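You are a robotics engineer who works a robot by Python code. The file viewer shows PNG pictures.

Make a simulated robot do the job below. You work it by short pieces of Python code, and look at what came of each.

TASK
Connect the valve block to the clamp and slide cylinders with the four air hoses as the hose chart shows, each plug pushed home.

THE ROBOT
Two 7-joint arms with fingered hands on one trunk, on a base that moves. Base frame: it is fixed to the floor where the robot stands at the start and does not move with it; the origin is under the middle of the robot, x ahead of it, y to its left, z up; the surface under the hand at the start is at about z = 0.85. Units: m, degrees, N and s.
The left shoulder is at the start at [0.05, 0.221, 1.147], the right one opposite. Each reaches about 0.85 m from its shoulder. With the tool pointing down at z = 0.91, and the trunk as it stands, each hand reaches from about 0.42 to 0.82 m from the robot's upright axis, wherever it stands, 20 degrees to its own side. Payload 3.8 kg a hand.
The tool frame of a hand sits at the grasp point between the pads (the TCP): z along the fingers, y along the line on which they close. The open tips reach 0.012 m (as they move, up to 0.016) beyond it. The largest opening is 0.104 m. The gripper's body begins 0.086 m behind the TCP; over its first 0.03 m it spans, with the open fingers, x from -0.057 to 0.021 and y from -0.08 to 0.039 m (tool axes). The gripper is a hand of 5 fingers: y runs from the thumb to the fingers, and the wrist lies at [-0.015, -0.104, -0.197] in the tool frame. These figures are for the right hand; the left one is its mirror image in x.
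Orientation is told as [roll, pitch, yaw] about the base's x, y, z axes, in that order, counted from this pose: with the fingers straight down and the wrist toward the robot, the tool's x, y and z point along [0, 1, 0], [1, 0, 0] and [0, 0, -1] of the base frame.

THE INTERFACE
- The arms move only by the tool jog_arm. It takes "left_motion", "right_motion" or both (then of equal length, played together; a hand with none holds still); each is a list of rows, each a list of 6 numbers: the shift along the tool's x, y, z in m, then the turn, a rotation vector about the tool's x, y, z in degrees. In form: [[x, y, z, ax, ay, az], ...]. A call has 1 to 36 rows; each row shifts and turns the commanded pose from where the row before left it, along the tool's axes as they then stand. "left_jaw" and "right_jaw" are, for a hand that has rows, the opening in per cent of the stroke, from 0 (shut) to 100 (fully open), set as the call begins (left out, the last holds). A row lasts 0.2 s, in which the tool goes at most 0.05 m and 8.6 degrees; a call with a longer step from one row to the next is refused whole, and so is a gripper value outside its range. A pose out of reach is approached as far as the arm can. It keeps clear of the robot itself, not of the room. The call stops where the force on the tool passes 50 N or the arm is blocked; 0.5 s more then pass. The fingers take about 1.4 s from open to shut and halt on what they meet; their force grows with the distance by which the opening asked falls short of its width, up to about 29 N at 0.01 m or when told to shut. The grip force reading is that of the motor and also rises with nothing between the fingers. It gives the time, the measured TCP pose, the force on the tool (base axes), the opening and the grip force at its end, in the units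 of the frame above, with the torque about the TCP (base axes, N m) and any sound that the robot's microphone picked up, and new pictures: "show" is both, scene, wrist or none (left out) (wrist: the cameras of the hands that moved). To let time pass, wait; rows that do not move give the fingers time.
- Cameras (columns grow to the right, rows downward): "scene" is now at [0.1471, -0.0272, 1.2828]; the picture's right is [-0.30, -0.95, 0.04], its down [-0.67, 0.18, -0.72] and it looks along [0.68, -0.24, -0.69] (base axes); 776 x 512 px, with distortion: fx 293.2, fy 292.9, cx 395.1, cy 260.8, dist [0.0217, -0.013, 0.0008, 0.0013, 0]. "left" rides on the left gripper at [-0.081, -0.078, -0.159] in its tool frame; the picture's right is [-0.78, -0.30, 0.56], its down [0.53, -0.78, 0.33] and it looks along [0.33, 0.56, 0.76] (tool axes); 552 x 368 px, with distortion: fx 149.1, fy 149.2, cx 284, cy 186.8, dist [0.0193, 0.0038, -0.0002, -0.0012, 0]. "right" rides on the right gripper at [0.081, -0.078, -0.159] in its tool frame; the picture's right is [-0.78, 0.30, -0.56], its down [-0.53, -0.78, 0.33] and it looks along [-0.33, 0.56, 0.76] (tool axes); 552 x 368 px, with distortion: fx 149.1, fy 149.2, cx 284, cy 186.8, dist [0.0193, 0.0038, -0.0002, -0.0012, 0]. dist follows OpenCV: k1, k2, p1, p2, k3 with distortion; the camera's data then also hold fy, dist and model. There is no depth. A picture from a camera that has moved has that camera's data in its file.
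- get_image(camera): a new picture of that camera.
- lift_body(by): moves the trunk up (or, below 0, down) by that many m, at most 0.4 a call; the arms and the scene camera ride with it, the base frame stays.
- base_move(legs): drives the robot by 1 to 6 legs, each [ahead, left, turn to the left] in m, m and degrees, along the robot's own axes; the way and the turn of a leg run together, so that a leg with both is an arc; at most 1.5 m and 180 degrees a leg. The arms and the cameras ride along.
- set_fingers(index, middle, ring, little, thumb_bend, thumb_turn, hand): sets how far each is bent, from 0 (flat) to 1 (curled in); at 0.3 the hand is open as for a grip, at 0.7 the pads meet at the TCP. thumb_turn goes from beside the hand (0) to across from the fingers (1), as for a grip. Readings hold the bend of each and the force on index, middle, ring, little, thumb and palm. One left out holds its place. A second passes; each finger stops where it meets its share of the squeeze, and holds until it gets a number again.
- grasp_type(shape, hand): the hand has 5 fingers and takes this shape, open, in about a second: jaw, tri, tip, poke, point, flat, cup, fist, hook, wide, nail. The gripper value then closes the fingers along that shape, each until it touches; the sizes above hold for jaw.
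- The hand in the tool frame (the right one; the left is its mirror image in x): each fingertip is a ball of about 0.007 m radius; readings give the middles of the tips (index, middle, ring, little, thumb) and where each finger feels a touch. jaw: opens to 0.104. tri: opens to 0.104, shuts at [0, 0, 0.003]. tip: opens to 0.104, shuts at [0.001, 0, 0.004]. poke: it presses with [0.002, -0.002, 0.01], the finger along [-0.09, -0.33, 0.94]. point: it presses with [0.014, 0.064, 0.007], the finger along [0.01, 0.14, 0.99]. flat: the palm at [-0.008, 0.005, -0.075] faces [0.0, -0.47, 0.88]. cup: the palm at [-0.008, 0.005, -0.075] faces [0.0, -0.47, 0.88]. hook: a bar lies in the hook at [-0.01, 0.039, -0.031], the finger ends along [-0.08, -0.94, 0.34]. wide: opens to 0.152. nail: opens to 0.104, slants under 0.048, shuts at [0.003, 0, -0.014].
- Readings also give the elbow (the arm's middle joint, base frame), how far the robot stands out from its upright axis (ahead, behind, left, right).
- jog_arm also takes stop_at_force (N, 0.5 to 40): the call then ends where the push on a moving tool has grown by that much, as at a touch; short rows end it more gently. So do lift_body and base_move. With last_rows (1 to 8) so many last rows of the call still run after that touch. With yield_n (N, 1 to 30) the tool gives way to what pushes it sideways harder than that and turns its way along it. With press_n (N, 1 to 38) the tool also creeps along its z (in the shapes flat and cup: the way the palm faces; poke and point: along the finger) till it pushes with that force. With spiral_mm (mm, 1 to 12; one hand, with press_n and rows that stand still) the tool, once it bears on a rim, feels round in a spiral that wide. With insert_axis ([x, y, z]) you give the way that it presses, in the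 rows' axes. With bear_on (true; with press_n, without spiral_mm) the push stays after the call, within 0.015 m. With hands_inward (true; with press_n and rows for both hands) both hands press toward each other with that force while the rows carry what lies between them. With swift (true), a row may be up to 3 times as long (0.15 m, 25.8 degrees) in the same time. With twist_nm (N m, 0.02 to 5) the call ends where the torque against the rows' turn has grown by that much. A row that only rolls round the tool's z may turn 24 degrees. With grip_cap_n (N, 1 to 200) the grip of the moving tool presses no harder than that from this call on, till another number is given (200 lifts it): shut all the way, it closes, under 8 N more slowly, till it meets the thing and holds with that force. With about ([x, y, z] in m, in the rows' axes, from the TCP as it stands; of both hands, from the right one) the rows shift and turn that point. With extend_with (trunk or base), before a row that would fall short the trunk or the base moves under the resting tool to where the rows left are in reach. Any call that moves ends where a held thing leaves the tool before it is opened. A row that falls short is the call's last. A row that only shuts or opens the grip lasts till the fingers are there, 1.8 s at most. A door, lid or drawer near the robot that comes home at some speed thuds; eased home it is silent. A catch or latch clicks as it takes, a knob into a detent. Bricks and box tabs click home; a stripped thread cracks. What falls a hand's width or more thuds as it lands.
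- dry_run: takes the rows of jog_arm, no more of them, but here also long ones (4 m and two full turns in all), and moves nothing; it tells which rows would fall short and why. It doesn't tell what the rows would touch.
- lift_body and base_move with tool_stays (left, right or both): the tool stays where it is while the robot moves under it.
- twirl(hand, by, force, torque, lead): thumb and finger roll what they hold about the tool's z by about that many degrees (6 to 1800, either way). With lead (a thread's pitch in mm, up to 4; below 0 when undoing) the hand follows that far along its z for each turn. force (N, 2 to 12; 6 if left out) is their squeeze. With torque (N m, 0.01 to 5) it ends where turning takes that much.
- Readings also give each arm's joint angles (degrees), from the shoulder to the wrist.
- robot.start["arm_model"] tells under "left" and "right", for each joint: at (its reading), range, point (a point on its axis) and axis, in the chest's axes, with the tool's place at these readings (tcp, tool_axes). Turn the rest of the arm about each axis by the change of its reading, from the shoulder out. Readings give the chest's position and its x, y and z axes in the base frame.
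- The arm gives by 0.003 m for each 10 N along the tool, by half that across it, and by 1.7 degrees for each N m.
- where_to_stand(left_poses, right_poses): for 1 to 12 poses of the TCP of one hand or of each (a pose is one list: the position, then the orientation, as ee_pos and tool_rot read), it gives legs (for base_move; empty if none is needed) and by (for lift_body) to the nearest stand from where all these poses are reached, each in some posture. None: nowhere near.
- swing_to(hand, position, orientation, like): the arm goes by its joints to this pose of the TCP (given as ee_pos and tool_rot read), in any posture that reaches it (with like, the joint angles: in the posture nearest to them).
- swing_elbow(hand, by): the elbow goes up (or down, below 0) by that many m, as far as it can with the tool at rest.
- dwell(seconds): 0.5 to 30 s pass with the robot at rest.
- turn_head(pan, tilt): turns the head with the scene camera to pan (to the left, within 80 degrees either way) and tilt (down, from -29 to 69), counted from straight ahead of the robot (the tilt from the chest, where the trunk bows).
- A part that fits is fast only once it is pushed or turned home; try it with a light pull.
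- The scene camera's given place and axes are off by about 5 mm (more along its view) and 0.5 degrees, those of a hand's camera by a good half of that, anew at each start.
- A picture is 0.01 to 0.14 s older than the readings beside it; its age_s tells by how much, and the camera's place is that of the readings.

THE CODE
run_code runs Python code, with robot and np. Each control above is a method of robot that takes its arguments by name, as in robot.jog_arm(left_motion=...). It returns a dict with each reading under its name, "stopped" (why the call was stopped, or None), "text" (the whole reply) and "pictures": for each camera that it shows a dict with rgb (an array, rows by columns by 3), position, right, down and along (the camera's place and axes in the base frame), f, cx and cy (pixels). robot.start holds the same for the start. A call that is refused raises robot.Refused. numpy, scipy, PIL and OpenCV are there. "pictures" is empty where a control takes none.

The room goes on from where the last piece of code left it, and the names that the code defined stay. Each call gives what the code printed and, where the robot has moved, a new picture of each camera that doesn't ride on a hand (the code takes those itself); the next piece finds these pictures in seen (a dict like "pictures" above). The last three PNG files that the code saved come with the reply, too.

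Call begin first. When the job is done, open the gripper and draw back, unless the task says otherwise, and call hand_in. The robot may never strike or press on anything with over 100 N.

Request:
begin()

```text
The code runs in /workdir/runs/start0.
time: 0.0
left_ee_pos: [0.4985, 0.2405, 1.0369]
left_tool_rot: [0.2, 0.0, -0.1]
left_ft_force: [1.0, -0.8, -0.5]
left_moment: [0.02, 0.01, 0.0]
left_opening: 0.1038
left_grasp_force: 0.1
left_shape: jaw
left_bend: [0.3, 0.3, 0.3, 0.3, 0.3, 0.97]
left_finger forces: [0.0, 0.0, 0.0, 0.0, 0.0, 0.0]
left_fingertips: [[-0.0062, 0.0582, 0.0032], [0.0105, 0.0585, 0.0045], [0.0276, 0.0603, -0.0001], [0.0433, 0.0568, -0.0184], [0.0003, -0.0589, 0.0018]]
left_joint angles: [47.4, 30.4, -8.2, 121.2, 33.9, -114.8, 23.9]
left_elbow: [0.2346, 0.3627, 0.9665]
right_ee_pos: [0.4526, -0.1642, 1.043]
right_tool_rot: [0.0, 0.0, 0.0]
right_ft_force: [-0.1, -0.5, 0.3]
right_moment: [0.0, 0.0, 0.0]
right_opening: 0.1036
right_grasp_force: 0.0
right_shape: jaw
right_bend: [0.3, 0.3, 0.3, 0.3, 0.3, 0.97]
right_finger forces: [0.0, 0.0, 0.0, 0.1, 0.1, 0.0]
right_fingertips: [[0.0057, 0.0582, 0.0029], [-0.0103, 0.0582, 0.004], [-0.0282, 0.059, -0.0001], [-0.0431, 0.0574, -0.019], [0.0006, -0.0591, 0.0019]]
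right_joint angles: [75.8, 55.6, -48.0, 130.6, 60.2, -100.1, 60.4]
right_elbow: [0.2266, -0.4506, 1.0979]
trunk travel left (down, up): [-0.225, 0.231]
robot x, y, heading: [0.0039, -0.0008, 0.1]
stands out: [0.576, 0.323, 0.438, 0.524]
chest position: [0.0113, -0.0002, 1.1512]
chest axes: [[0.99, 0.0, -0.1411], [0.0, 1.0, 0.0], [0.1411, 0.0, 0.99]]
head pan, tilt: [-17.5, 35.9]
at 0 s; pictures: scene
```

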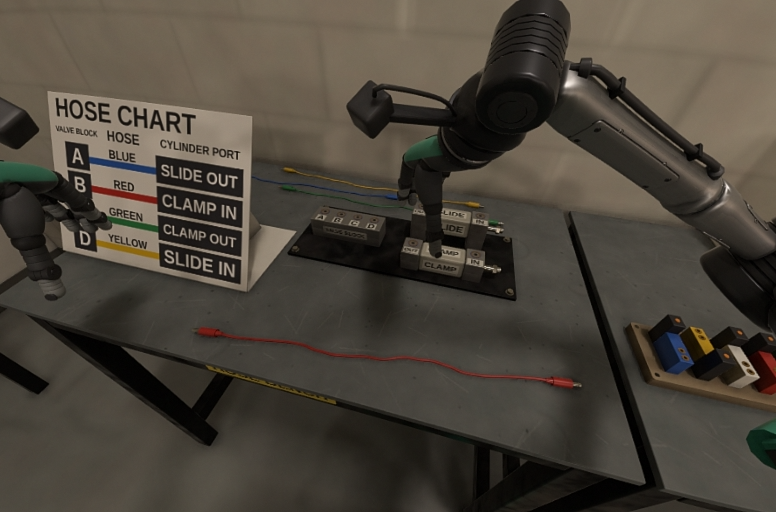

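```python
import numpy as np, cv2
from PIL import Image
print(robot.start.keys())
for k,v in robot.start.items():
    if k not in ('pictures','text'): print(k, v)
for c,p in robot.start['pictures'].items():
    print(c, {k:v for k,v in p.items() if k!='rgb'})
for c in ['left','right','scene']:
    r=robot.get_image(camera=c)
    p=r['pictures'][c]
    print(c, {k:v for k,v in p.items() if k!='rgb'})
    im=Image.fromarray(p['rgb']); im=im.resize((im.width*2,im.height*2),Image.LANCZOS); im.save(f'{c}.png')
```

```text
dict_keys(['stopped', 'text', 'time', 'left_ee_pos', 'left_tool_rot', 'left_ft_force', 'left_moment', 'left_opening', 'left_grasp_force', 'left_shape', 'left_bend', 'left_finger forces', 'left_fingertips', 'left_joint angles', 'left_elbow', 'right_ee_pos', 'right_tool_rot', 'right_ft_force', 'right_moment', 'right_opening', 'right_grasp_force', 'right_shape', 'right_bend', 'right_finger forces', 'right_fingertips', 'right_joint angles', 'right_elbow', 'trunk travel left (down, up)', 'robot x, y, heading', 'stands out', 'chest position', 'chest axes', 'head pan, tilt', 'pictures', 'arm_model'])
stopped None
time 0.0
left_ee_pos [0.4985, 0.2405, 1.0369]
left_tool_rot [0.2, 0.0, -0.1]
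left_ft_force [1.0, -0.8, -0.5]
left_moment [0.02, 0.01, 0.0]
left_opening 0.1038
left_grasp_force 0.1
left_shape jaw
left_bend [0.3, 0.3, 0.3, 0.3, 0.3, 0.97]
left_finger forces [0.0, 0.0, 0.0, 0.0, 0.0, 0.0]
left_fingertips [[-0.0062, 0.0582, 0.0032], [0.0105, 0.0585, 0.0045], [0.0276, 0.0603, -0.0001], [0.0433, 0.0568, -0.0184], [0.0003, -0.0589, 0.0018]]
left_joint angles [47.4, 30.4, -8.2, 121.2, 33.9, -114.8, 23.9]
left_elbow [0.2346, 0.3627, 0.9665]
right_ee_pos [0.4526, -0.1642, 1.043]
right_tool_rot [0.0, 0.0, 0.0]
right_ft_force [-0.1, -0.5, 0.3]
right_moment [0.0, 0.0, 0.0]
right_opening 0.1036
right_grasp_force 0.0
right_shape jaw
right_bend [0.3, 0.3, 0.3, 0.3, 0.3, 0.97]
right_finger forces [0.0, 0.0, 0.0, 0.1, 0.1, 0.0]
right_fingertips [[0.0057, 0.0582, 0.0029], [-0.0103, 0.0582, 0.004], [-0.0282, 0.059, -0.0001], [-0.0431, 0.0574, -0.019], [0.0006, -0.0591, 0.0019]]
right_joint angles [75.8, 55.6, -48.0, 130.6, 60.2, -100.1, 60.4]
right_elbow [0.2266, -0.4506, 1.0979]
trunk travel left (down, up) [-0.225, 0.231]
robot x, y, heading [0.0039, -0.0008, 0.1]
stands out [0.576, 0.323, 0.438, 0.524]
chest position [0.0113, -0.0002, 1.1512]
chest axes [[0.99, 0.0, -0.1411], [0.0, 1.0, 0.0], [0.1411, 0.0, 0.99]]
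head pan, tilt [-17.5, 35.9]
arm_model {'left': {'at': [47.38, 30.38, -8.16, 121.23, 33.86, -114.82, 23.86], 'range': [[-66.0, 170.0], [-23.0, 147.0], [-147.0, 147.0], [2.0, 144.0], [-164.0, 164.0], [-115.0, 115.0], [-172.0, 172.0]], 'point': [[0.0397, 0.1521, 0.0002], [0.0397, 0.2211, 0.0002], [0.0953, 0.2654, -0.0509], [0.2465, 0.3652, -0.1502], [0.304, 0.3376, -0.0618], [0.3684, 0.2558, 0.1354], [0.4074, 0.2558, 0.0966]], 'axis': [[0.0, -1.0, 0.0], [0.677, 0.0, 0.736], [-0.6349, -0.5058, 0.584], [0.2724, -0.8539, -0.4434], [-0.2891, 0.3669, -0.8842], [-0.285, -0.9147, -0.2864], [-0.7081, -0.0004, 0.7061]], 'slides': [False, False, False, False, False, False, False], 'tcp': [0.4996, 0.2408, -0.0451], 'tool_axes': [[-0.0006, 1.0, -0.0001], [0.9901, 0.0007, 0.1406], [0.1406, 0.0, -0.9901]]}, 'right': {'at': [75.83, 55.63, -48.01, 130.61, 60.22, -100.12, 60.41], 'range': [[-66.0, 170.0], [-23.0, 147.0], [-147.0, 147.0], [2.0, 144.0], [-164.0, 164.0], [-115.0, 115.0], [-172.0, 172.0]], 'point': [[0.0397, -0.1521, 0.0002], [0.0397, -0.2211, 0.0002], [0.0876, -0.2934, -0.0119], [0.222, -0.4497, -0.0253], [0.2719, -0.3703, 0.0303], [0.3209, -0.1795, 0.1348], [0.3598, -0.1795, 0.096]], 'axis': [[0.0, -1.0, 0.0], [-0.2446, 0.0, -0.9696], [0.5475, -0.8254, -0.1381], [-0.3536, -0.3777, 0.8557], [0.2194, 0.8558, 0.4685], [0.6136, -0.4944, 0.6157], [0.7082, -0.0005, -0.706]], 'slides': [False, False, False, False, False, False, False], 'tcp': [0.452, -0.1646, -0.0458], 'tool_axes': [[0.0008, 1.0, 0.0001], [0.9901, -0.0008, 0.1407], [0.1407, 0.0, -0.9901]]}}
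scene {'position': array([ 0.1471, -0.0272,  1.2828]), 'right': array([-0.2974, -0.9538,  0.0424]), 'down': array([-0.6675,  0.176 , -0.7235]), 'along': array([ 0.6827, -0.2435, -0.689 ]), 'f': 293.2, 'cx': 395.1, 'cy': 260.8, 'fy': 292.9, 'dist': array([ 0.0217, -0.013 ,  0.0008,  0.0013,  0.    ]), 'model': 'radial', 'age_s': 0.032}
right {'position': array([ 0.3748, -0.0835,  1.2024]), 'right': array([ 0.2944, -0.7769,  0.5564]), 'down': array([-0.7776, -0.5333, -0.3332]), 'along': array([ 0.5556, -0.3345, -0.7612]), 'f': 149.1, 'cx': 284.0, 'cy': 186.8, 'fy': 149.2, 'dist': array([ 0.0193,  0.0038, -0.0002, -0.0012,  0.    ]), 'model': 'radial', 'age_s': 0.024}
left {'position': array([0.4203, 0.1599, 1.1969]), 'right': array([-0.2951, -0.7761, -0.5573]), 'down': array([-0.7768,  0.5345, -0.333 ]), 'along': array([ 0.5563,  0.3346, -0.7606]), 'f': 149.1, 'cx': 284.0, 'cy': 186.8, 'fy': 149.2, 'dist': array([ 0.0193,  0.0038, -0.0002, -0.0012,  0.    ]), 'model': 'radial', 'age_s': 0.045}
left {'position': array([0.4203, 0.1599, 1.1969]), 'right': array([-0.2951, -0.7761, -0.5573]), 'down': array([-0.7768,  0.5345, -0.333 ]), 'along': array([ 0.5563,  0.3346, -0.7606]), 'f': 149.1, 'cx': 284.0, 'cy': 186.8, 'fy': 149.2, 'dist': array([ 0.0193,  0.0038, -0.0002, -0.0012,  0.    ]), 'model': 'radial', 'age_s': 0.045}
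right {'position': array([ 0.3748, -0.0835,  1.2024]), 'right': array([ 0.2944, -0.7769,  0.5564]), 'down': array([-0.7776, -0.5333, -0.3332]), 'along': array([ 0.5556, -0.3345, -0.7612]), 'f': 149.1, 'cx': 284.0, 'cy': 186.8, 'fy': 149.2, 'dist': array([ 0.0193,  0.0038, -0.0002, -0.0012,  0.    ]), 'model': 'radial', 'age_s': 0.024}
scene {'position': array([ 0.1471, -0.0272,  1.2828]), 'right': array([-0.2974, -0.9538,  0.0424]), 'down': array([-0.6675,  0.176 , -0.7235]), 'along': array([ 0.6827, -0.2435, -0.689 ]), 'f': 293.2, 'cx': 395.1, 'cy': 260.8, 'fy': 292.9, 'dist': array([ 0.0217, -0.013 ,  0.0008,  0.0013,  0.    ]), 'model': 'radial', 'age_s': 0.032}
at 0 s; pictures: left.png, right.png, scene.png
```

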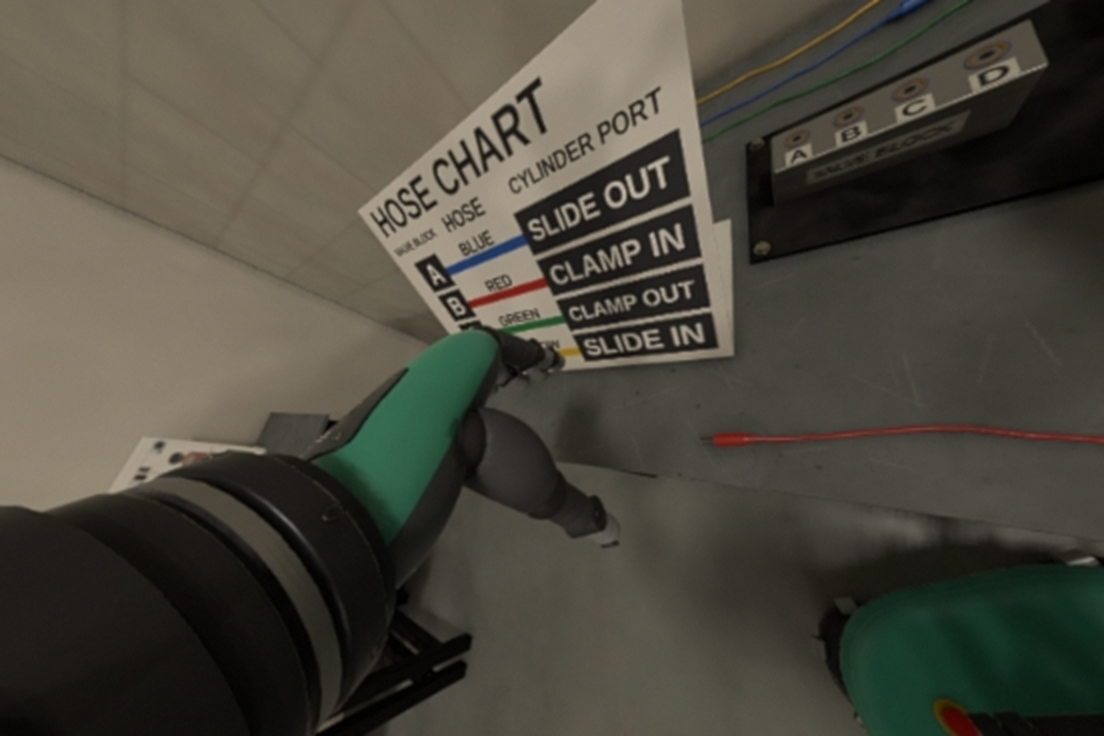

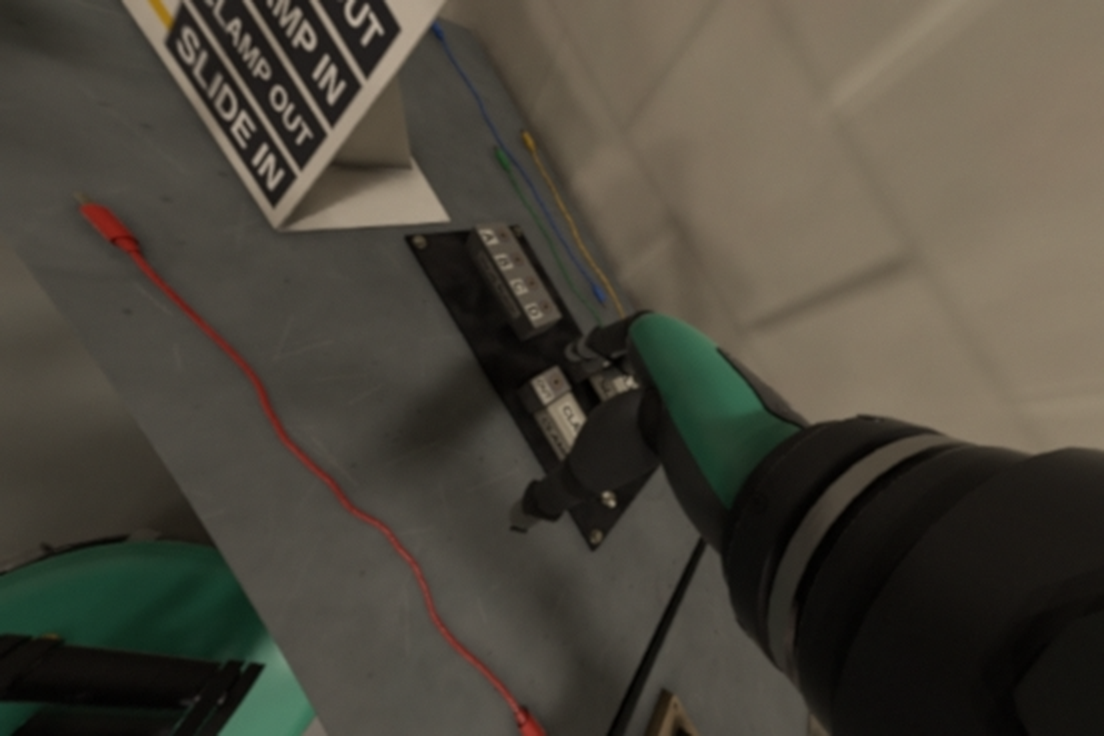

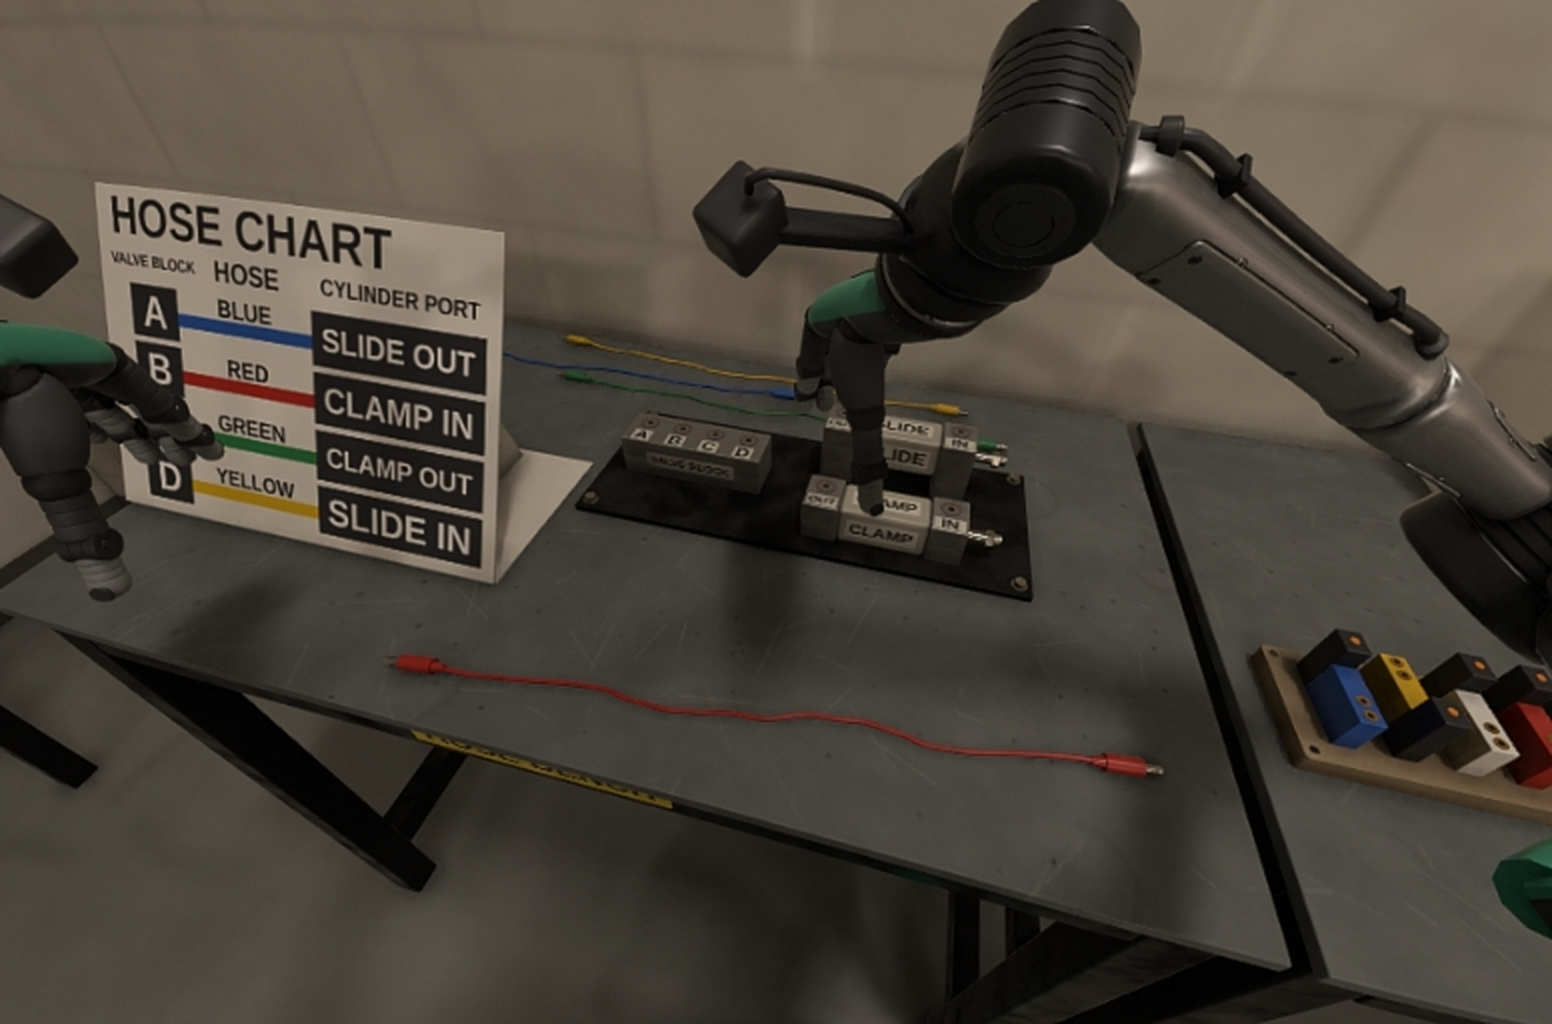

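```python
from scipy.spatial.transform import Rotation as Rot
R0=np.array([[0,1,0],[1,0,0],[0,0,-1.]]).T
def rpy2R(r): return Rot.from_euler('xyz',r,degrees=True).as_matrix()@R0
def R2rpy(R): return Rot.from_matrix(R@R0.T).as_euler('xyz',degrees=True)
def Kof(p): return np.array([[p['f'],0,p['cx']],[0,p.get('fy',p['f']),p['cy']],[0,0,1.]])
def Rc(p):
    M=np.array([p['right'],p['down'],p['along']],float)
    u,s,vt=np.linalg.svd(M); return u@vt
def ray(p,uv):
    x=cv2.undistortPoints(np.array([[uv]],float),Kof(p),np.array(p['dist'],float))[0,0]
    d=Rc(p).T@np.array([x[0],x[1],1.]); return d/np.linalg.norm(d)
def onz(p,uv,z):
    d=ray(p,uv); o=np.array(p['position']); return o+d*(z-o[2])/d[2]
def proj(p,X):
    X=np.atleast_2d(np.array(X,float)); Xc=(X-np.array(p['position']))@Rc(p).T
    return cv2.projectPoints(Xc,np.zeros(3),np.zeros(3),Kof(p),np.array(p['dist'],float))[0].reshape(-1,2)
def tri(obs):
    A=np.zeros((3,3));b=np.zeros(3)
    for p,uv in obs:
        d=ray(p,uv);M=np.eye(3)-np.outer(d,d);A+=M;b+=M@np.array(p['position'])
    X=np.linalg.solve(A,b)
    return X,[np.round(proj(p,X)[0]-np.array(uv),1) for p,uv in obs]
def crop(p,box,s,name,grid=True,pts=None):
    x0,y0,x1,y1=[int(v) for v in box]
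    im=Image.fromarray(p['rgb']).crop((x0,y0,x1,y1)).resize((int((x1-x0)*s),int((y1-y0)*s)),Image.BICUBIC)
    a=np.array(im)
    if grid:
        st=10 if (x1-x0)<=160 else (20 if (x1-x0)<=320 else 50)
        for x in range((x0//st+1)*st,x1,st):
            X=int((x-x0+.5)*s); cv2.line(a,(X,0),(X,8),(255,255,0),1); cv2.putText(a,str(x),(X-12,20),0,0.4,(255,255,0),1)
        for y in range((y0//st+1)*st,y1,st):
            Y=int((y-y0+.5)*s); cv2.line(a,(0,Y),(8,Y),(255,255,0),1); cv2.putText(a,str(y),(10,Y+4),0,0.4,(255,255,0),1)
    if pts is not None:
        for q in np.atleast_2d(pts):
            cv2.drawMarker(a,(int((q[0]-x0+.5)*s),int((q[1]-y0+.5)*s)),(0,255,255),cv2.MARKER_CROSS,8,1)
    Image.fromarray(a).save(name); return a
np.set_printoptions(precision=4,suppress=True)
S0=robot.start['pictures']['scene'];L0=robot.start['pictures']['left'];Rr0=robot.start['pictures']['right']
print('red L',tri([(S0,(208,331.5)),(L0,(364,219.5)),(Rr0,(53,110.5))]))
print('A',tri([(S0,(325,211.5)),(L0,(398,69)),(Rr0,(251.5,117.5))]))
print('D',tri([(S0,(374,219.5)),(L0,(494,27))]))
print('screw',tri([(S0,(295,249)),(L0,(381,124)),(Rr0,(209,121))]))
for n,uv in dict(redL=(208,331.5),redR=(563,382.5),yelL=(289,170),yelR=(473,204.5),blueR=(392,197),grL=(288,188),grR=(492,223),chartR=(248,291),chartRb=(296,231),chartL=(63,251),tabFR=(645,485),tabFL=(0,305),tabBR=(565,211),plFR=(516,299),plFL=(288,254)).items():
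    print(n,onz(S0,uv,0.856))
```

```text
red L (array([0.4928, 0.1705, 0.8551]), [array([-1.9, -1.3]), array([-0.7, -1.5]), array([-0.9,  3.6])])
A (array([ 0.724 , -0.0536,  0.8998]), [array([-1.7, -0.4]), array([ 0., -1.]), array([0.3, 1.7])])
D (array([ 0.6662, -0.1565,  0.8968]), [array([-0.2,  0.9]), array([ 0.6, -1.8])])
screw (array([0.6619, 0.0237, 0.8561]), [array([-1.8, -0.2]), array([ 0.1, -0.9]), array([0.4, 1.6])])
redL [0.4886 0.1668 0.856 ]
redR [ 0.2534 -0.3427  0.856 ]
yelL [1.0322 0.0141 0.856 ]
yelR [ 0.7267 -0.4468  0.856 ]
blueR [ 0.814  -0.2452  0.856 ]
grL [0.925  0.0221 0.856 ]
grR [ 0.639  -0.4528  0.856 ]
chartR [0.5623 0.1097 0.856 ]
chartRb [0.7238 0.0139 0.856 ]
chartL [0.7715 0.4695 0.856 ]
tabFR [ 0.1211 -0.3519  0.856 ]
tabFL [0.6394 0.5122 0.856 ]
tabBR [ 0.6386 -0.6737  0.856 ]
plFR [ 0.4115 -0.3684  0.856 ]
plFL [0.6478 0.0351 0.856 ]
at 0 s; pictures: none, as the robot has not moved
```

```python
ST=dict(robot.start)
def upd(r):
    for k,v in r.items():
        if k not in('pictures','text'): ST[k]=v
    return r
def pose(h): return np.array(ST[h+'_ee_pos'],float), rpy2R(ST[h+'_tool_rot'])
def mkrows(p0,Ra,p1,Rb,step=0.03,ang=7.0,n=None):
    w=Rot.from_matrix(Ra.T@Rb).as_rotvec()
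    if n is None: n=max(1,int(np.ceil(max(np.linalg.norm(p1-p0)/step,np.degrees(np.linalg.norm(w))/ang))))
    rows=[];R=Ra.copy()
    for i in range(n):
        rows.append([float(v) for v in list(R.T@((p1-p0)/n))+list(np.degrees(w/n))])
        R=R@Rot.from_rotvec(w/n).as_matrix()
    return rows
def brief(r,h):
    print(f"t={r['time']} stop={r['stopped']} {h}: p={r[h+'_ee_pos']} rot={r[h+'_tool_rot']} F={r[h+'_ft_force']} M={r[h+'_moment']} open={r[h+'_opening']} g={r[h+'_grasp_force']} ff={r[h+'_finger forces']}")
    std=('time','left_','right_','trunk','robot x','stands','chest','head')
    for l in r['text'].split('\n'):
        if l.strip() and not l.startswith(std): print('   >>',l)
def path_rows(h,wps,step=0.03,ang=7.0):
    p,R=pose(h); rows=[]
    for (p1,R1) in wps:
        p1=p if p1 is None else np.array(p1,float); R1=R if R1 is None else R1
        rows+=mkrows(p,R,p1,R1,step,ang); p,R=p1,R1
    return rows
def go(h,wps,step=0.03,ang=7.0,jaw=None,quiet=False,**kw):
    rows=path_rows(h,wps,step,ang)
    while rows:
        a={h+'_motion':rows[:36]}; rows=rows[36:]
        if jaw is not None: a[h+'_jaw']=jaw
        r=upd(robot.jog_arm(**a,**kw))
        if r['stopped']: break
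    if not quiet or r['stopped']: brief(r,h)
    return r
def mv(h,p=None,R=None,**kw): return go(h,[(p,R)],**kw)
def dry(h,wps):
    p,R=pose(h); rows=[]
    for (p1,R1) in wps:
        p1=p if p1 is None else np.array(p1,float); R1=R if R1 is None else R1
        rows+=mkrows(p,R,p1,R1,0.1,20); p,R=p1,R1
    r=robot.dry_run(**{h+'_motion':rows}); return r['text']
def pic(c):
    return robot.get_image(camera=c)['pictures'][c]
def save(p,name,s=2):
    im=Image.fromarray(p['rgb']); im.resize((int(im.width*s),int(im.height*s)),Image.BICUBIC).save(name)
print('chartTL',tri([(S0,(48,91)),(L0,(179,105))]))
r=mv('left',[0.38,0.30,1.10])
r=upd(robot.turn_head(pan=-20,tilt=69)); print(r['text']); save(r['pictures']['scene'],'a.png',1.5)
r=upd(robot.turn_head(pan=10,tilt=30)); S1=r['pictures']['scene']; save(S1,'b.png',1.5)
```

```text
chartTL (array([0.9489, 0.4195, 1.1068]), [array([-1.8, -0.9]), array([ 1., -0.])])
t=1.5 stop=None left: p=[0.3806, 0.3007, 1.1008] rot=[0.2, -0.1, -0.1] F=[0.1, 0.4, 0.1] M=[0.02, 0.0, 0.0] open=0.1038 g=0.1 ff=[0.1, 0.1, 0.0, 0.0, 0.1, 0.1]
   >> left joints allow a turn about the tool's z of: [120.0, -30.0]
time: 2.9
left_ee_pos: [0.3808, 0.3008, 1.1005]
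left_tool_rot: [0.2, 0.1, -0.1]
left_ft_force: [-0.2, -0.1, -0.8]
left_moment: [-0.01, 0.04, 0.02]
left_opening: 0.1038
left_grasp_force: 0.1
left_shape: jaw
left_bend: [0.3, 0.3, 0.3, 0.3, 0.3, 0.97]
left_finger forces: [0.0, 0.1, 0.1, 0.0, 0.1, 0.0]
left_fingertips: [[-0.0062, 0.0582, 0.0032], [0.0105, 0.0585, 0.0045], [0.0276, 0.0603, -0.0001], [0.0433, 0.0568, -0.0184], [0.0003, -0.0589, 0.0018]]
left_joint angles: [39.7, 59.0, 11.6, 136.3, 70.9, -115.3, 37.3]
left_elbow: [0.1506, 0.4757, 1.0402]
right_ee_pos: [0.4526, -0.1639, 1.0431]
right_tool_rot: [0.0, 0.0, 0.0]
right_ft_force: [0.0, 0.6, -0.2]
right_moment: [0.03, 0.0, -0.01]
right_opening: 0.1036
right_grasp_force: 0.0
right_shape: jaw
right_bend: [0.3, 0.3, 0.3, 0.3, 0.3, 0.97]
right_finger forces: [0.1, 0.1, 0.0, 0.0, 0.0, 0.0]
right_fingertips: [[0.0057, 0.0582, 0.0029], [-0.0103, 0.0582, 0.004], [-0.0282, 0.059, -0.0001], [-0.0431, 0.0574, -0.019], [0.0006, -0.0591, 0.0019]]
right_joint angles: [75.8, 55.6, -48.0, 130.6, 60.2, -100.1, 60.4]
right_elbow: [0.228, -0.4508, 1.0969]
trunk travel left (down, up): [-0.225, 0.231]
robot x, y, heading: [0.0039, -0.0008, 0.1]
stands out: [0.528, 0.323, 0.554, 0.523]
chest position: [0.0112, -0.0002, 1.1512]
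chest axes: [[0.99, 0.0, -0.141], [0.0, 1.0, 0.0], [0.141, 0.0, 0.99]]
head pan, tilt: [-19.9, 68.8]
at 4 s; pictures: scene, a.png, b.png
```

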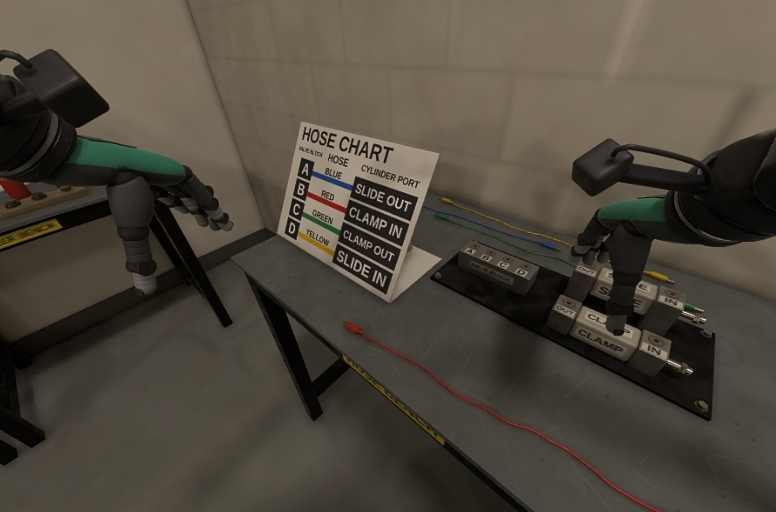

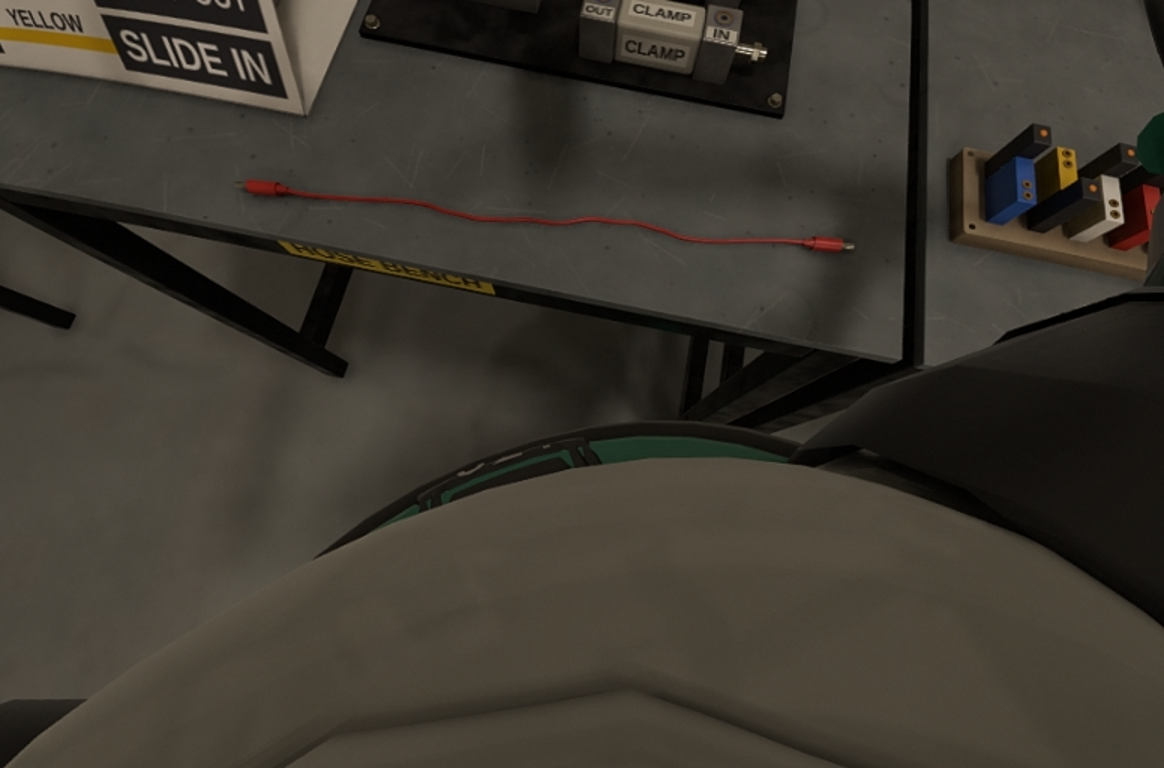

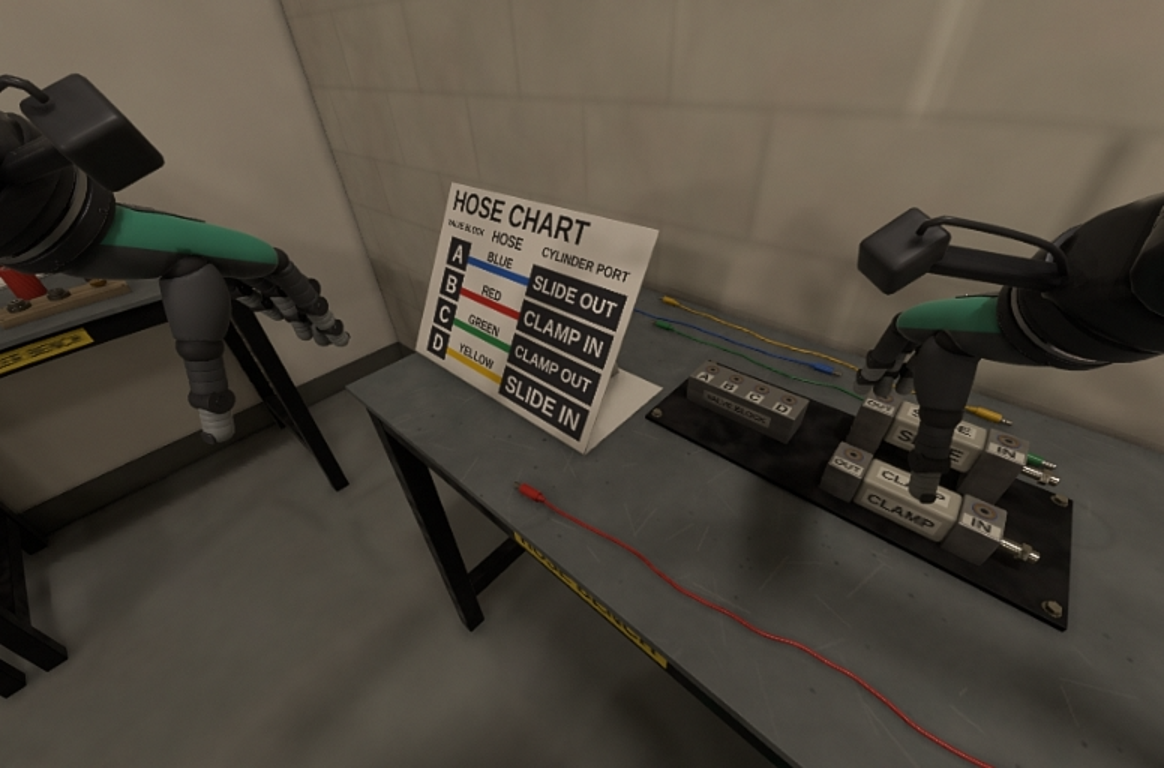

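```python
r=upd(robot.lift_body(by=0.08)); brief(r,'right'); print(r['chest position'],r['chest axes'])
r=upd(robot.base_move(legs=[[0,0,-30.4]])); print(r['text'])
r=upd(robot.turn_head(pan=0,tilt=35)); S2=r['pictures']['scene']; save(S2,'a.png',2)
```

```text
t=5.9 stop=None right: p=[0.4518, -0.1634, 1.1221] rot=[0.0, 0.3, -0.1] F=[-0.5, 0.1, 0.3] M=[0.03, 0.02, 0.01] open=0.1036 g=0.1 ff=[0.0, 0.1, 0.1, 0.1, 0.1, 0.0]
[-0.012, 0.0008, 1.2332] [[0.9981, 0.0, -0.0624], [0.0, 1.0, -0.0001], [0.0624, 0.0001, 0.9981]]
time: 7.7
left_ee_pos: [0.4814, 0.0616, 1.1788]
left_tool_rot: [0.1, 0.3, -30.8]
left_ft_force: [0.2, -0.4, -0.4]
left_moment: [0.04, -0.01, -0.01]
left_opening: 0.1038
left_grasp_force: 0.1
left_shape: jaw
left_bend: [0.3, 0.3, 0.3, 0.3, 0.3, 0.97]
left_finger forces: [0.0, 0.0, 0.1, 0.0, 0.1, 0.0]
left_fingertips: [[-0.0062, 0.0582, 0.0032], [0.0105, 0.0585, 0.0045], [0.0276, 0.0603, -0.0001], [0.0433, 0.0568, -0.0184], [0.0003, -0.0589, 0.0018]]
left_joint angles: [36.0, 67.5, 5.4, 132.9, 73.4, -105.5, 38.6]
left_elbow: [0.3466, 0.3645, 1.1553]
right_ee_pos: [0.305, -0.3735, 1.1228]
right_tool_rot: [0.1, 0.1, -30.8]
right_ft_force: [-1.2, 0.5, 0.4]
right_moment: [0.05, 0.02, -0.01]
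right_opening: 0.1036
right_grasp_force: 0.0
right_shape: jaw
right_bend: [0.3, 0.3, 0.3, 0.3, 0.3, 0.97]
right_finger forces: [0.0, 0.0, 0.0, 0.0, 0.0, 0.1]
right_fingertips: [[0.0057, 0.0582, 0.0029], [-0.0103, 0.0582, 0.004], [-0.0282, 0.059, -0.0001], [-0.0431, 0.0574, -0.019], [0.0006, -0.0591, 0.0019]]
right_joint angles: [60.7, 46.4, -37.1, 126.3, 51.4, -105.9, 52.7]
right_elbow: [-0.0283, -0.4733, 1.1356]
trunk travel left (down, up): [-0.305, 0.152]
robot x, y, heading: [-0.0026, -0.0034, -30.7]
stands out: [0.528, 0.372, 0.57, 0.497]
chest position: [-0.0115, 0.0063, 1.233]
chest axes: [[0.8581, -0.5097, -0.0624], [0.5108, 0.8597, 0.0004], [0.0534, -0.0322, 0.9981]]
head pan, tilt: [10.0, 30.1]
at 9 s; pictures: scene, a.png
```

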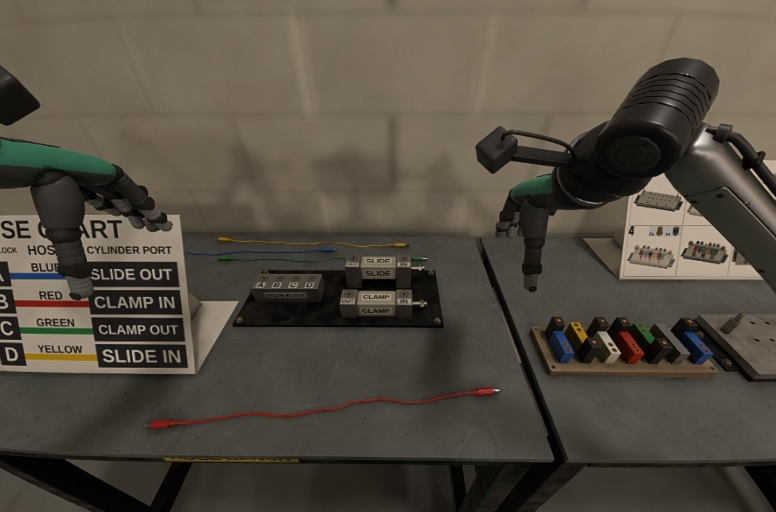

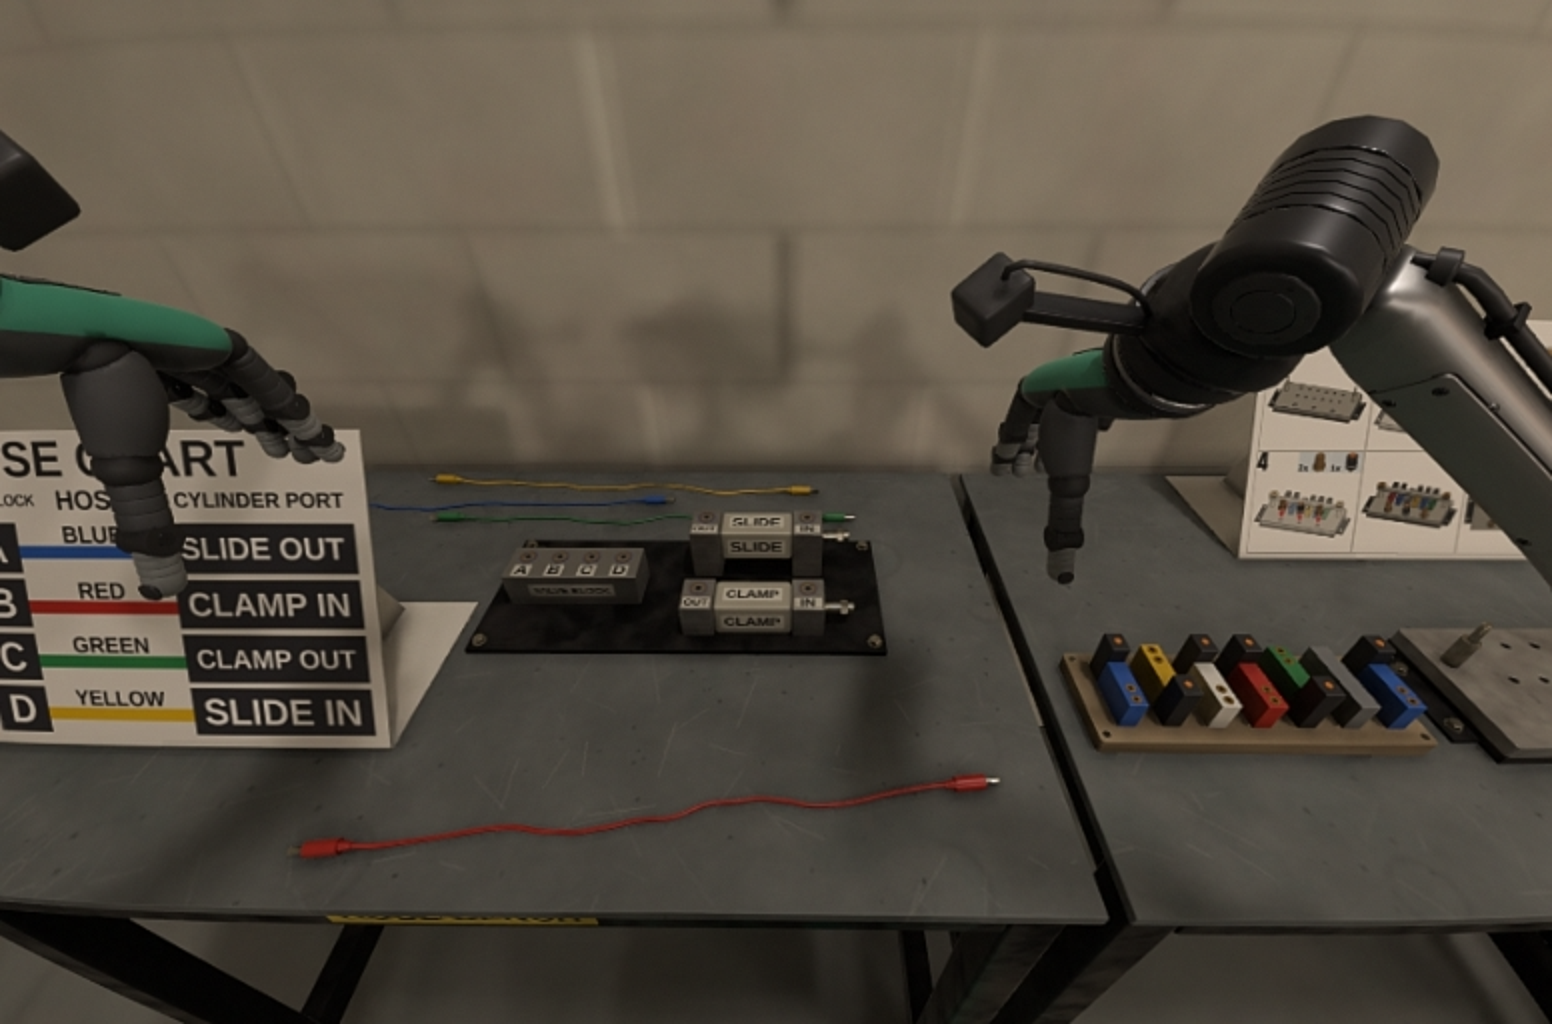

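```python
YAW=-30.4
TW=Rot.from_euler('z',YAW,degrees=True).as_matrix()   # base = TW @ bench
def cv(p):
    q=dict(p)
    for k in('position','right','down','along'): q[k]=TW.T@np.array(p[k],float)
    return q
def pose(h): return TW.T@np.array(ST[h+'_ee_pos'],float), TW.T@rpy2R(ST[h+'_tool_rot'])
def frc(h): return TW.T@np.array(ST[h+'_ft_force'],float)
def pic(c): return cv(robot.get_image(camera=c)['pictures'][c])
def brief(r,h):
    p,R=pose(h)
    print(f"t={r['time']} stop={r['stopped']} {h}: p={p} rpy={np.round(R2rpy(R),1)} F={np.round(frc(h),1)} open={r[h+'_opening']} g={r[h+'_grasp_force']} ff={r[h+'_finger forces']} q={r[h+'_joint angles']}")
    std=('time','left_','right_','trunk','robot x','stands','chest','head','left joints','right joints')
    for l in r['text'].split('\n'):
        if l.strip() and not l.startswith(std): print('   >>',l)
S0,S1,S2,L0,Rr0=[cv(p) for p in (S0,S1,S2,L0,Rr0)]
for n,uv in dict(redL=(160,424),redR=(485,391),yelL=(224,239.5),yelR=(400,245),blueR=(327,249.5),grL=(225,259),grR=(419,258.5),chartR=(195,373),chartRb=(238,301),tabFR=(553,461),tabBR=(476,236),plFR=(443,327),plFL=(233,326),plBL=(260,270),plBR=(435,270)).items():
    print(n,onz(S2,uv,0.855))
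print('chartTR',tri([(S2,(179,214.5)),(S0,(252,116)),(S1,(438.5,152.7))]))
crop(S2,(230,225,450,335),6,'a.png')
AM=robot.start['arm_model']
def chest():
    return TW.T@np.array(ST['chest position']), TW.T@np.array(ST['chest axes']).T
def fkc(h,q):
    m=AM[h]; R=np.eye(3); t=np.zeros(3); pts=[];axs=[]
    for i in range(7):
        a=np.array(m['axis'][i]);a=a/np.linalg.norm(a);c=np.array(m['point'][i])
        pts.append(R@c+t);axs.append(R@a)
        Ri=Rot.from_rotvec(a*np.radians(q[i]-m['at'][i])).as_matrix()
        t=t+R@(c-Ri@c);R=R@Ri
    return R@np.array(m['tcp'])+t, R@np.array(m['tool_axes']).T, np.array(pts),np.array(axs)
def fk(h,q,ch=None):
    cp,cR=ch or chest(); p,R,pts,axs=fkc(h,q); return cp+cR@p,cR@R,cp+pts@cR.T
for h in('left','right'):
    p,R,pts=fk(h,ST[h+'_joint angles']); print(p,R2rpy(R),pose(h)[0],R2rpy(pose(h)[1])); print(pts)
print(chest())
```

```text
redL [0.3359 0.3925 0.855 ]
redR [ 0.3911 -0.1645  0.855 ]
yelL [0.8816 0.5331 0.855 ]
yelR [ 0.8505 -0.017   0.855 ]
blueR [0.8278 0.2021 0.855 ]
grL [0.7827 0.4855 0.855 ]
grR [ 0.7833 -0.0707  0.855 ]
chartR [0.4284 0.3829 0.855 ]
chartRb [0.6173 0.3796 0.855 ]
tabFR [ 0.2817 -0.241   0.855 ]
tabBR [ 0.8992 -0.2596  0.855 ]
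plFR [ 0.5366 -0.1074  0.855 ]
plFL [0.5412 0.3589 0.855 ]
plBL [0.7334 0.3682 0.855 ]
plBR [ 0.732  -0.1111  0.855 ]
chartTR (array([0.5728, 0.3766, 1.1188]), [array([-0.3, -0.2]), array([-0.1, -0.3]), array([0.1, 0.5])])
[0.3808 0.2985 1.1804] [-0.0159 -0.0187 -0.2541] [0.382  0.2988 1.1796] [ 0.   0.2 -0.4]
[[0.027  0.1519 1.2307]
 [0.0272 0.2209 1.2307]
 [0.0456 0.3017 1.2023]
 [0.1119 0.4912 1.1539]
 [0.1785 0.4486 1.2289]
 [0.2763 0.3141 1.3775]
 [0.3095 0.3139 1.3336]]
[ 0.4498 -0.1671  1.1232] [ 0.0371  0.0514 -0.4109] [ 0.4514 -0.1663  1.1226] [ 0.   0.1 -0.3]
[[ 0.0257 -0.1523  1.2307]
 [ 0.0254 -0.2213  1.2307]
 [ 0.0759 -0.2849  1.198 ]
 [ 0.2176 -0.4213  1.1347]
 [ 0.2773 -0.3514  1.1932]
 [ 0.3455 -0.1815  1.3206]
 [ 0.3785 -0.1816  1.2767]]
(array([-0.0133, -0.    ,  1.233 ]), array([[ 0.998 ,  0.0041,  0.0623],
       [-0.0041,  1.    , -0.0003],
       [-0.0623,  0.    ,  0.9981]]))
at 9 s; pictures: a.png
```

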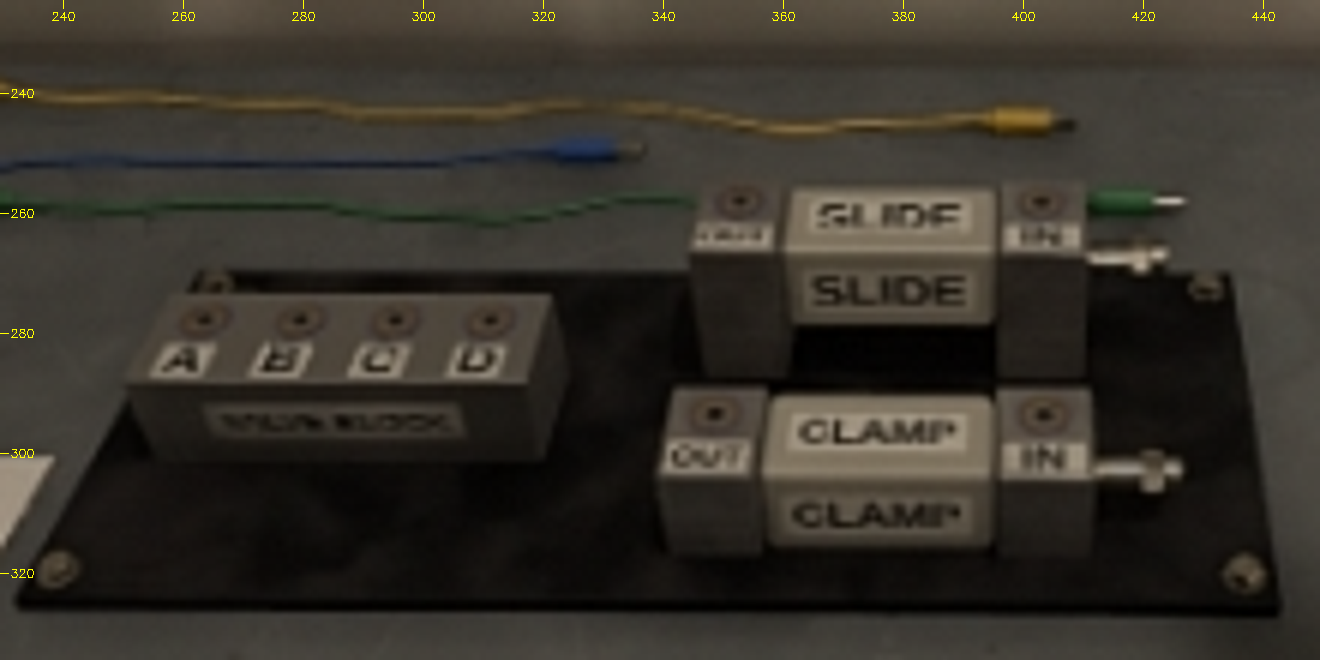

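```python
Z6=[[0,0,0,0,0,0]]
def jaw(h,v,n=1,**kw):
    return upd(robot.jog_arm(**{h+'_motion':Z6*n,h+'_jaw':v},**kw))
def shape(h,s): return upd(robot.grasp_type(shape=s,hand=h))
ims=[]
upd(robot.turn_head(pan=-20,tilt=25))
for s in ['tri','tip','nail']:
    r=shape('right',s)
    for v in (30,12):
        r=jaw('right',v); print(s,v,r['right_opening'],r['right_bend'],r['right_fingertips'])
    p=pic('scene'); c=proj(p,pose('right')[0])[0]
    a=crop(p,(c[0]-70,c[1]-120,c[0]+70,c[1]+30),3,'t.png',False)
    p=pic('right'); c=proj(p,pose('right')[0])[0]
    b=crop(p,(c[0]-40,c[1]-50,c[0]+100,c[1]+100),3,'t.png',False)
    ims.append(np.vstack([a[:440,:410],b[:440,:410]]))
Image.fromarray(np.hstack(ims)).save('a.png')
```

```text
tri 30 0.0323 [0.59, 0.59, 0.95, 0.96, 0.57, 1.0] [[0.0074, 0.0222, 0.0043], [-0.0089, 0.0217, 0.0026], [-0.0251, -0.0065, -0.0551], [-0.0365, -0.0073, -0.062], [-0.0005, -0.0231, 0.002]]
tri 12 0.0131 [0.68, 0.67, 0.95, 0.97, 0.65, 1.0] [[0.0083, 0.0111, 0.0033], [-0.009, 0.0122, 0.0032], [-0.0245, -0.0068, -0.0561], [-0.0365, -0.0073, -0.062], [-0.0001, -0.0103, 0.0024]]
tip 30 0.0293 [0.58, 0.93, 0.95, 0.96, 0.58, 1.0] [[-0.0002, 0.0216, 0.0038], [-0.0085, -0.0039, -0.0465], [-0.0253, -0.0075, -0.0563], [-0.0373, -0.0078, -0.0616], [0.0003, -0.0227, 0.0026]]
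tip 12 0.0114 [0.7, 0.93, 0.96, 0.97, 0.65, 1.0] [[0.0019, 0.0076, 0.0037], [-0.0092, -0.0032, -0.0478], [-0.0253, -0.0075, -0.0563], [-0.0357, -0.008, -0.062], [0.0011, -0.0096, 0.0022]]
nail 30 0.0304 [0.71, 0.94, 0.95, 0.97, 0.5, 1.0] [[0.0022, 0.0211, -0.013], [-0.0082, -0.0029, -0.0486], [-0.0253, -0.0075, -0.0563], [-0.0357, -0.008, -0.062], [0.002, -0.0229, -0.0151]]
nail 12 0.0134 [0.73, 0.93, 0.95, 0.96, 0.5, 1.0] [[0.0033, 0.0135, -0.0143], [-0.0095, -0.0041, -0.0466], [-0.0251, -0.0072, -0.0547], [-0.0357, -0.008, -0.062], [0.0031, -0.0139, -0.0155]]
at 22 s; pictures: scene, t.png, a.png
```

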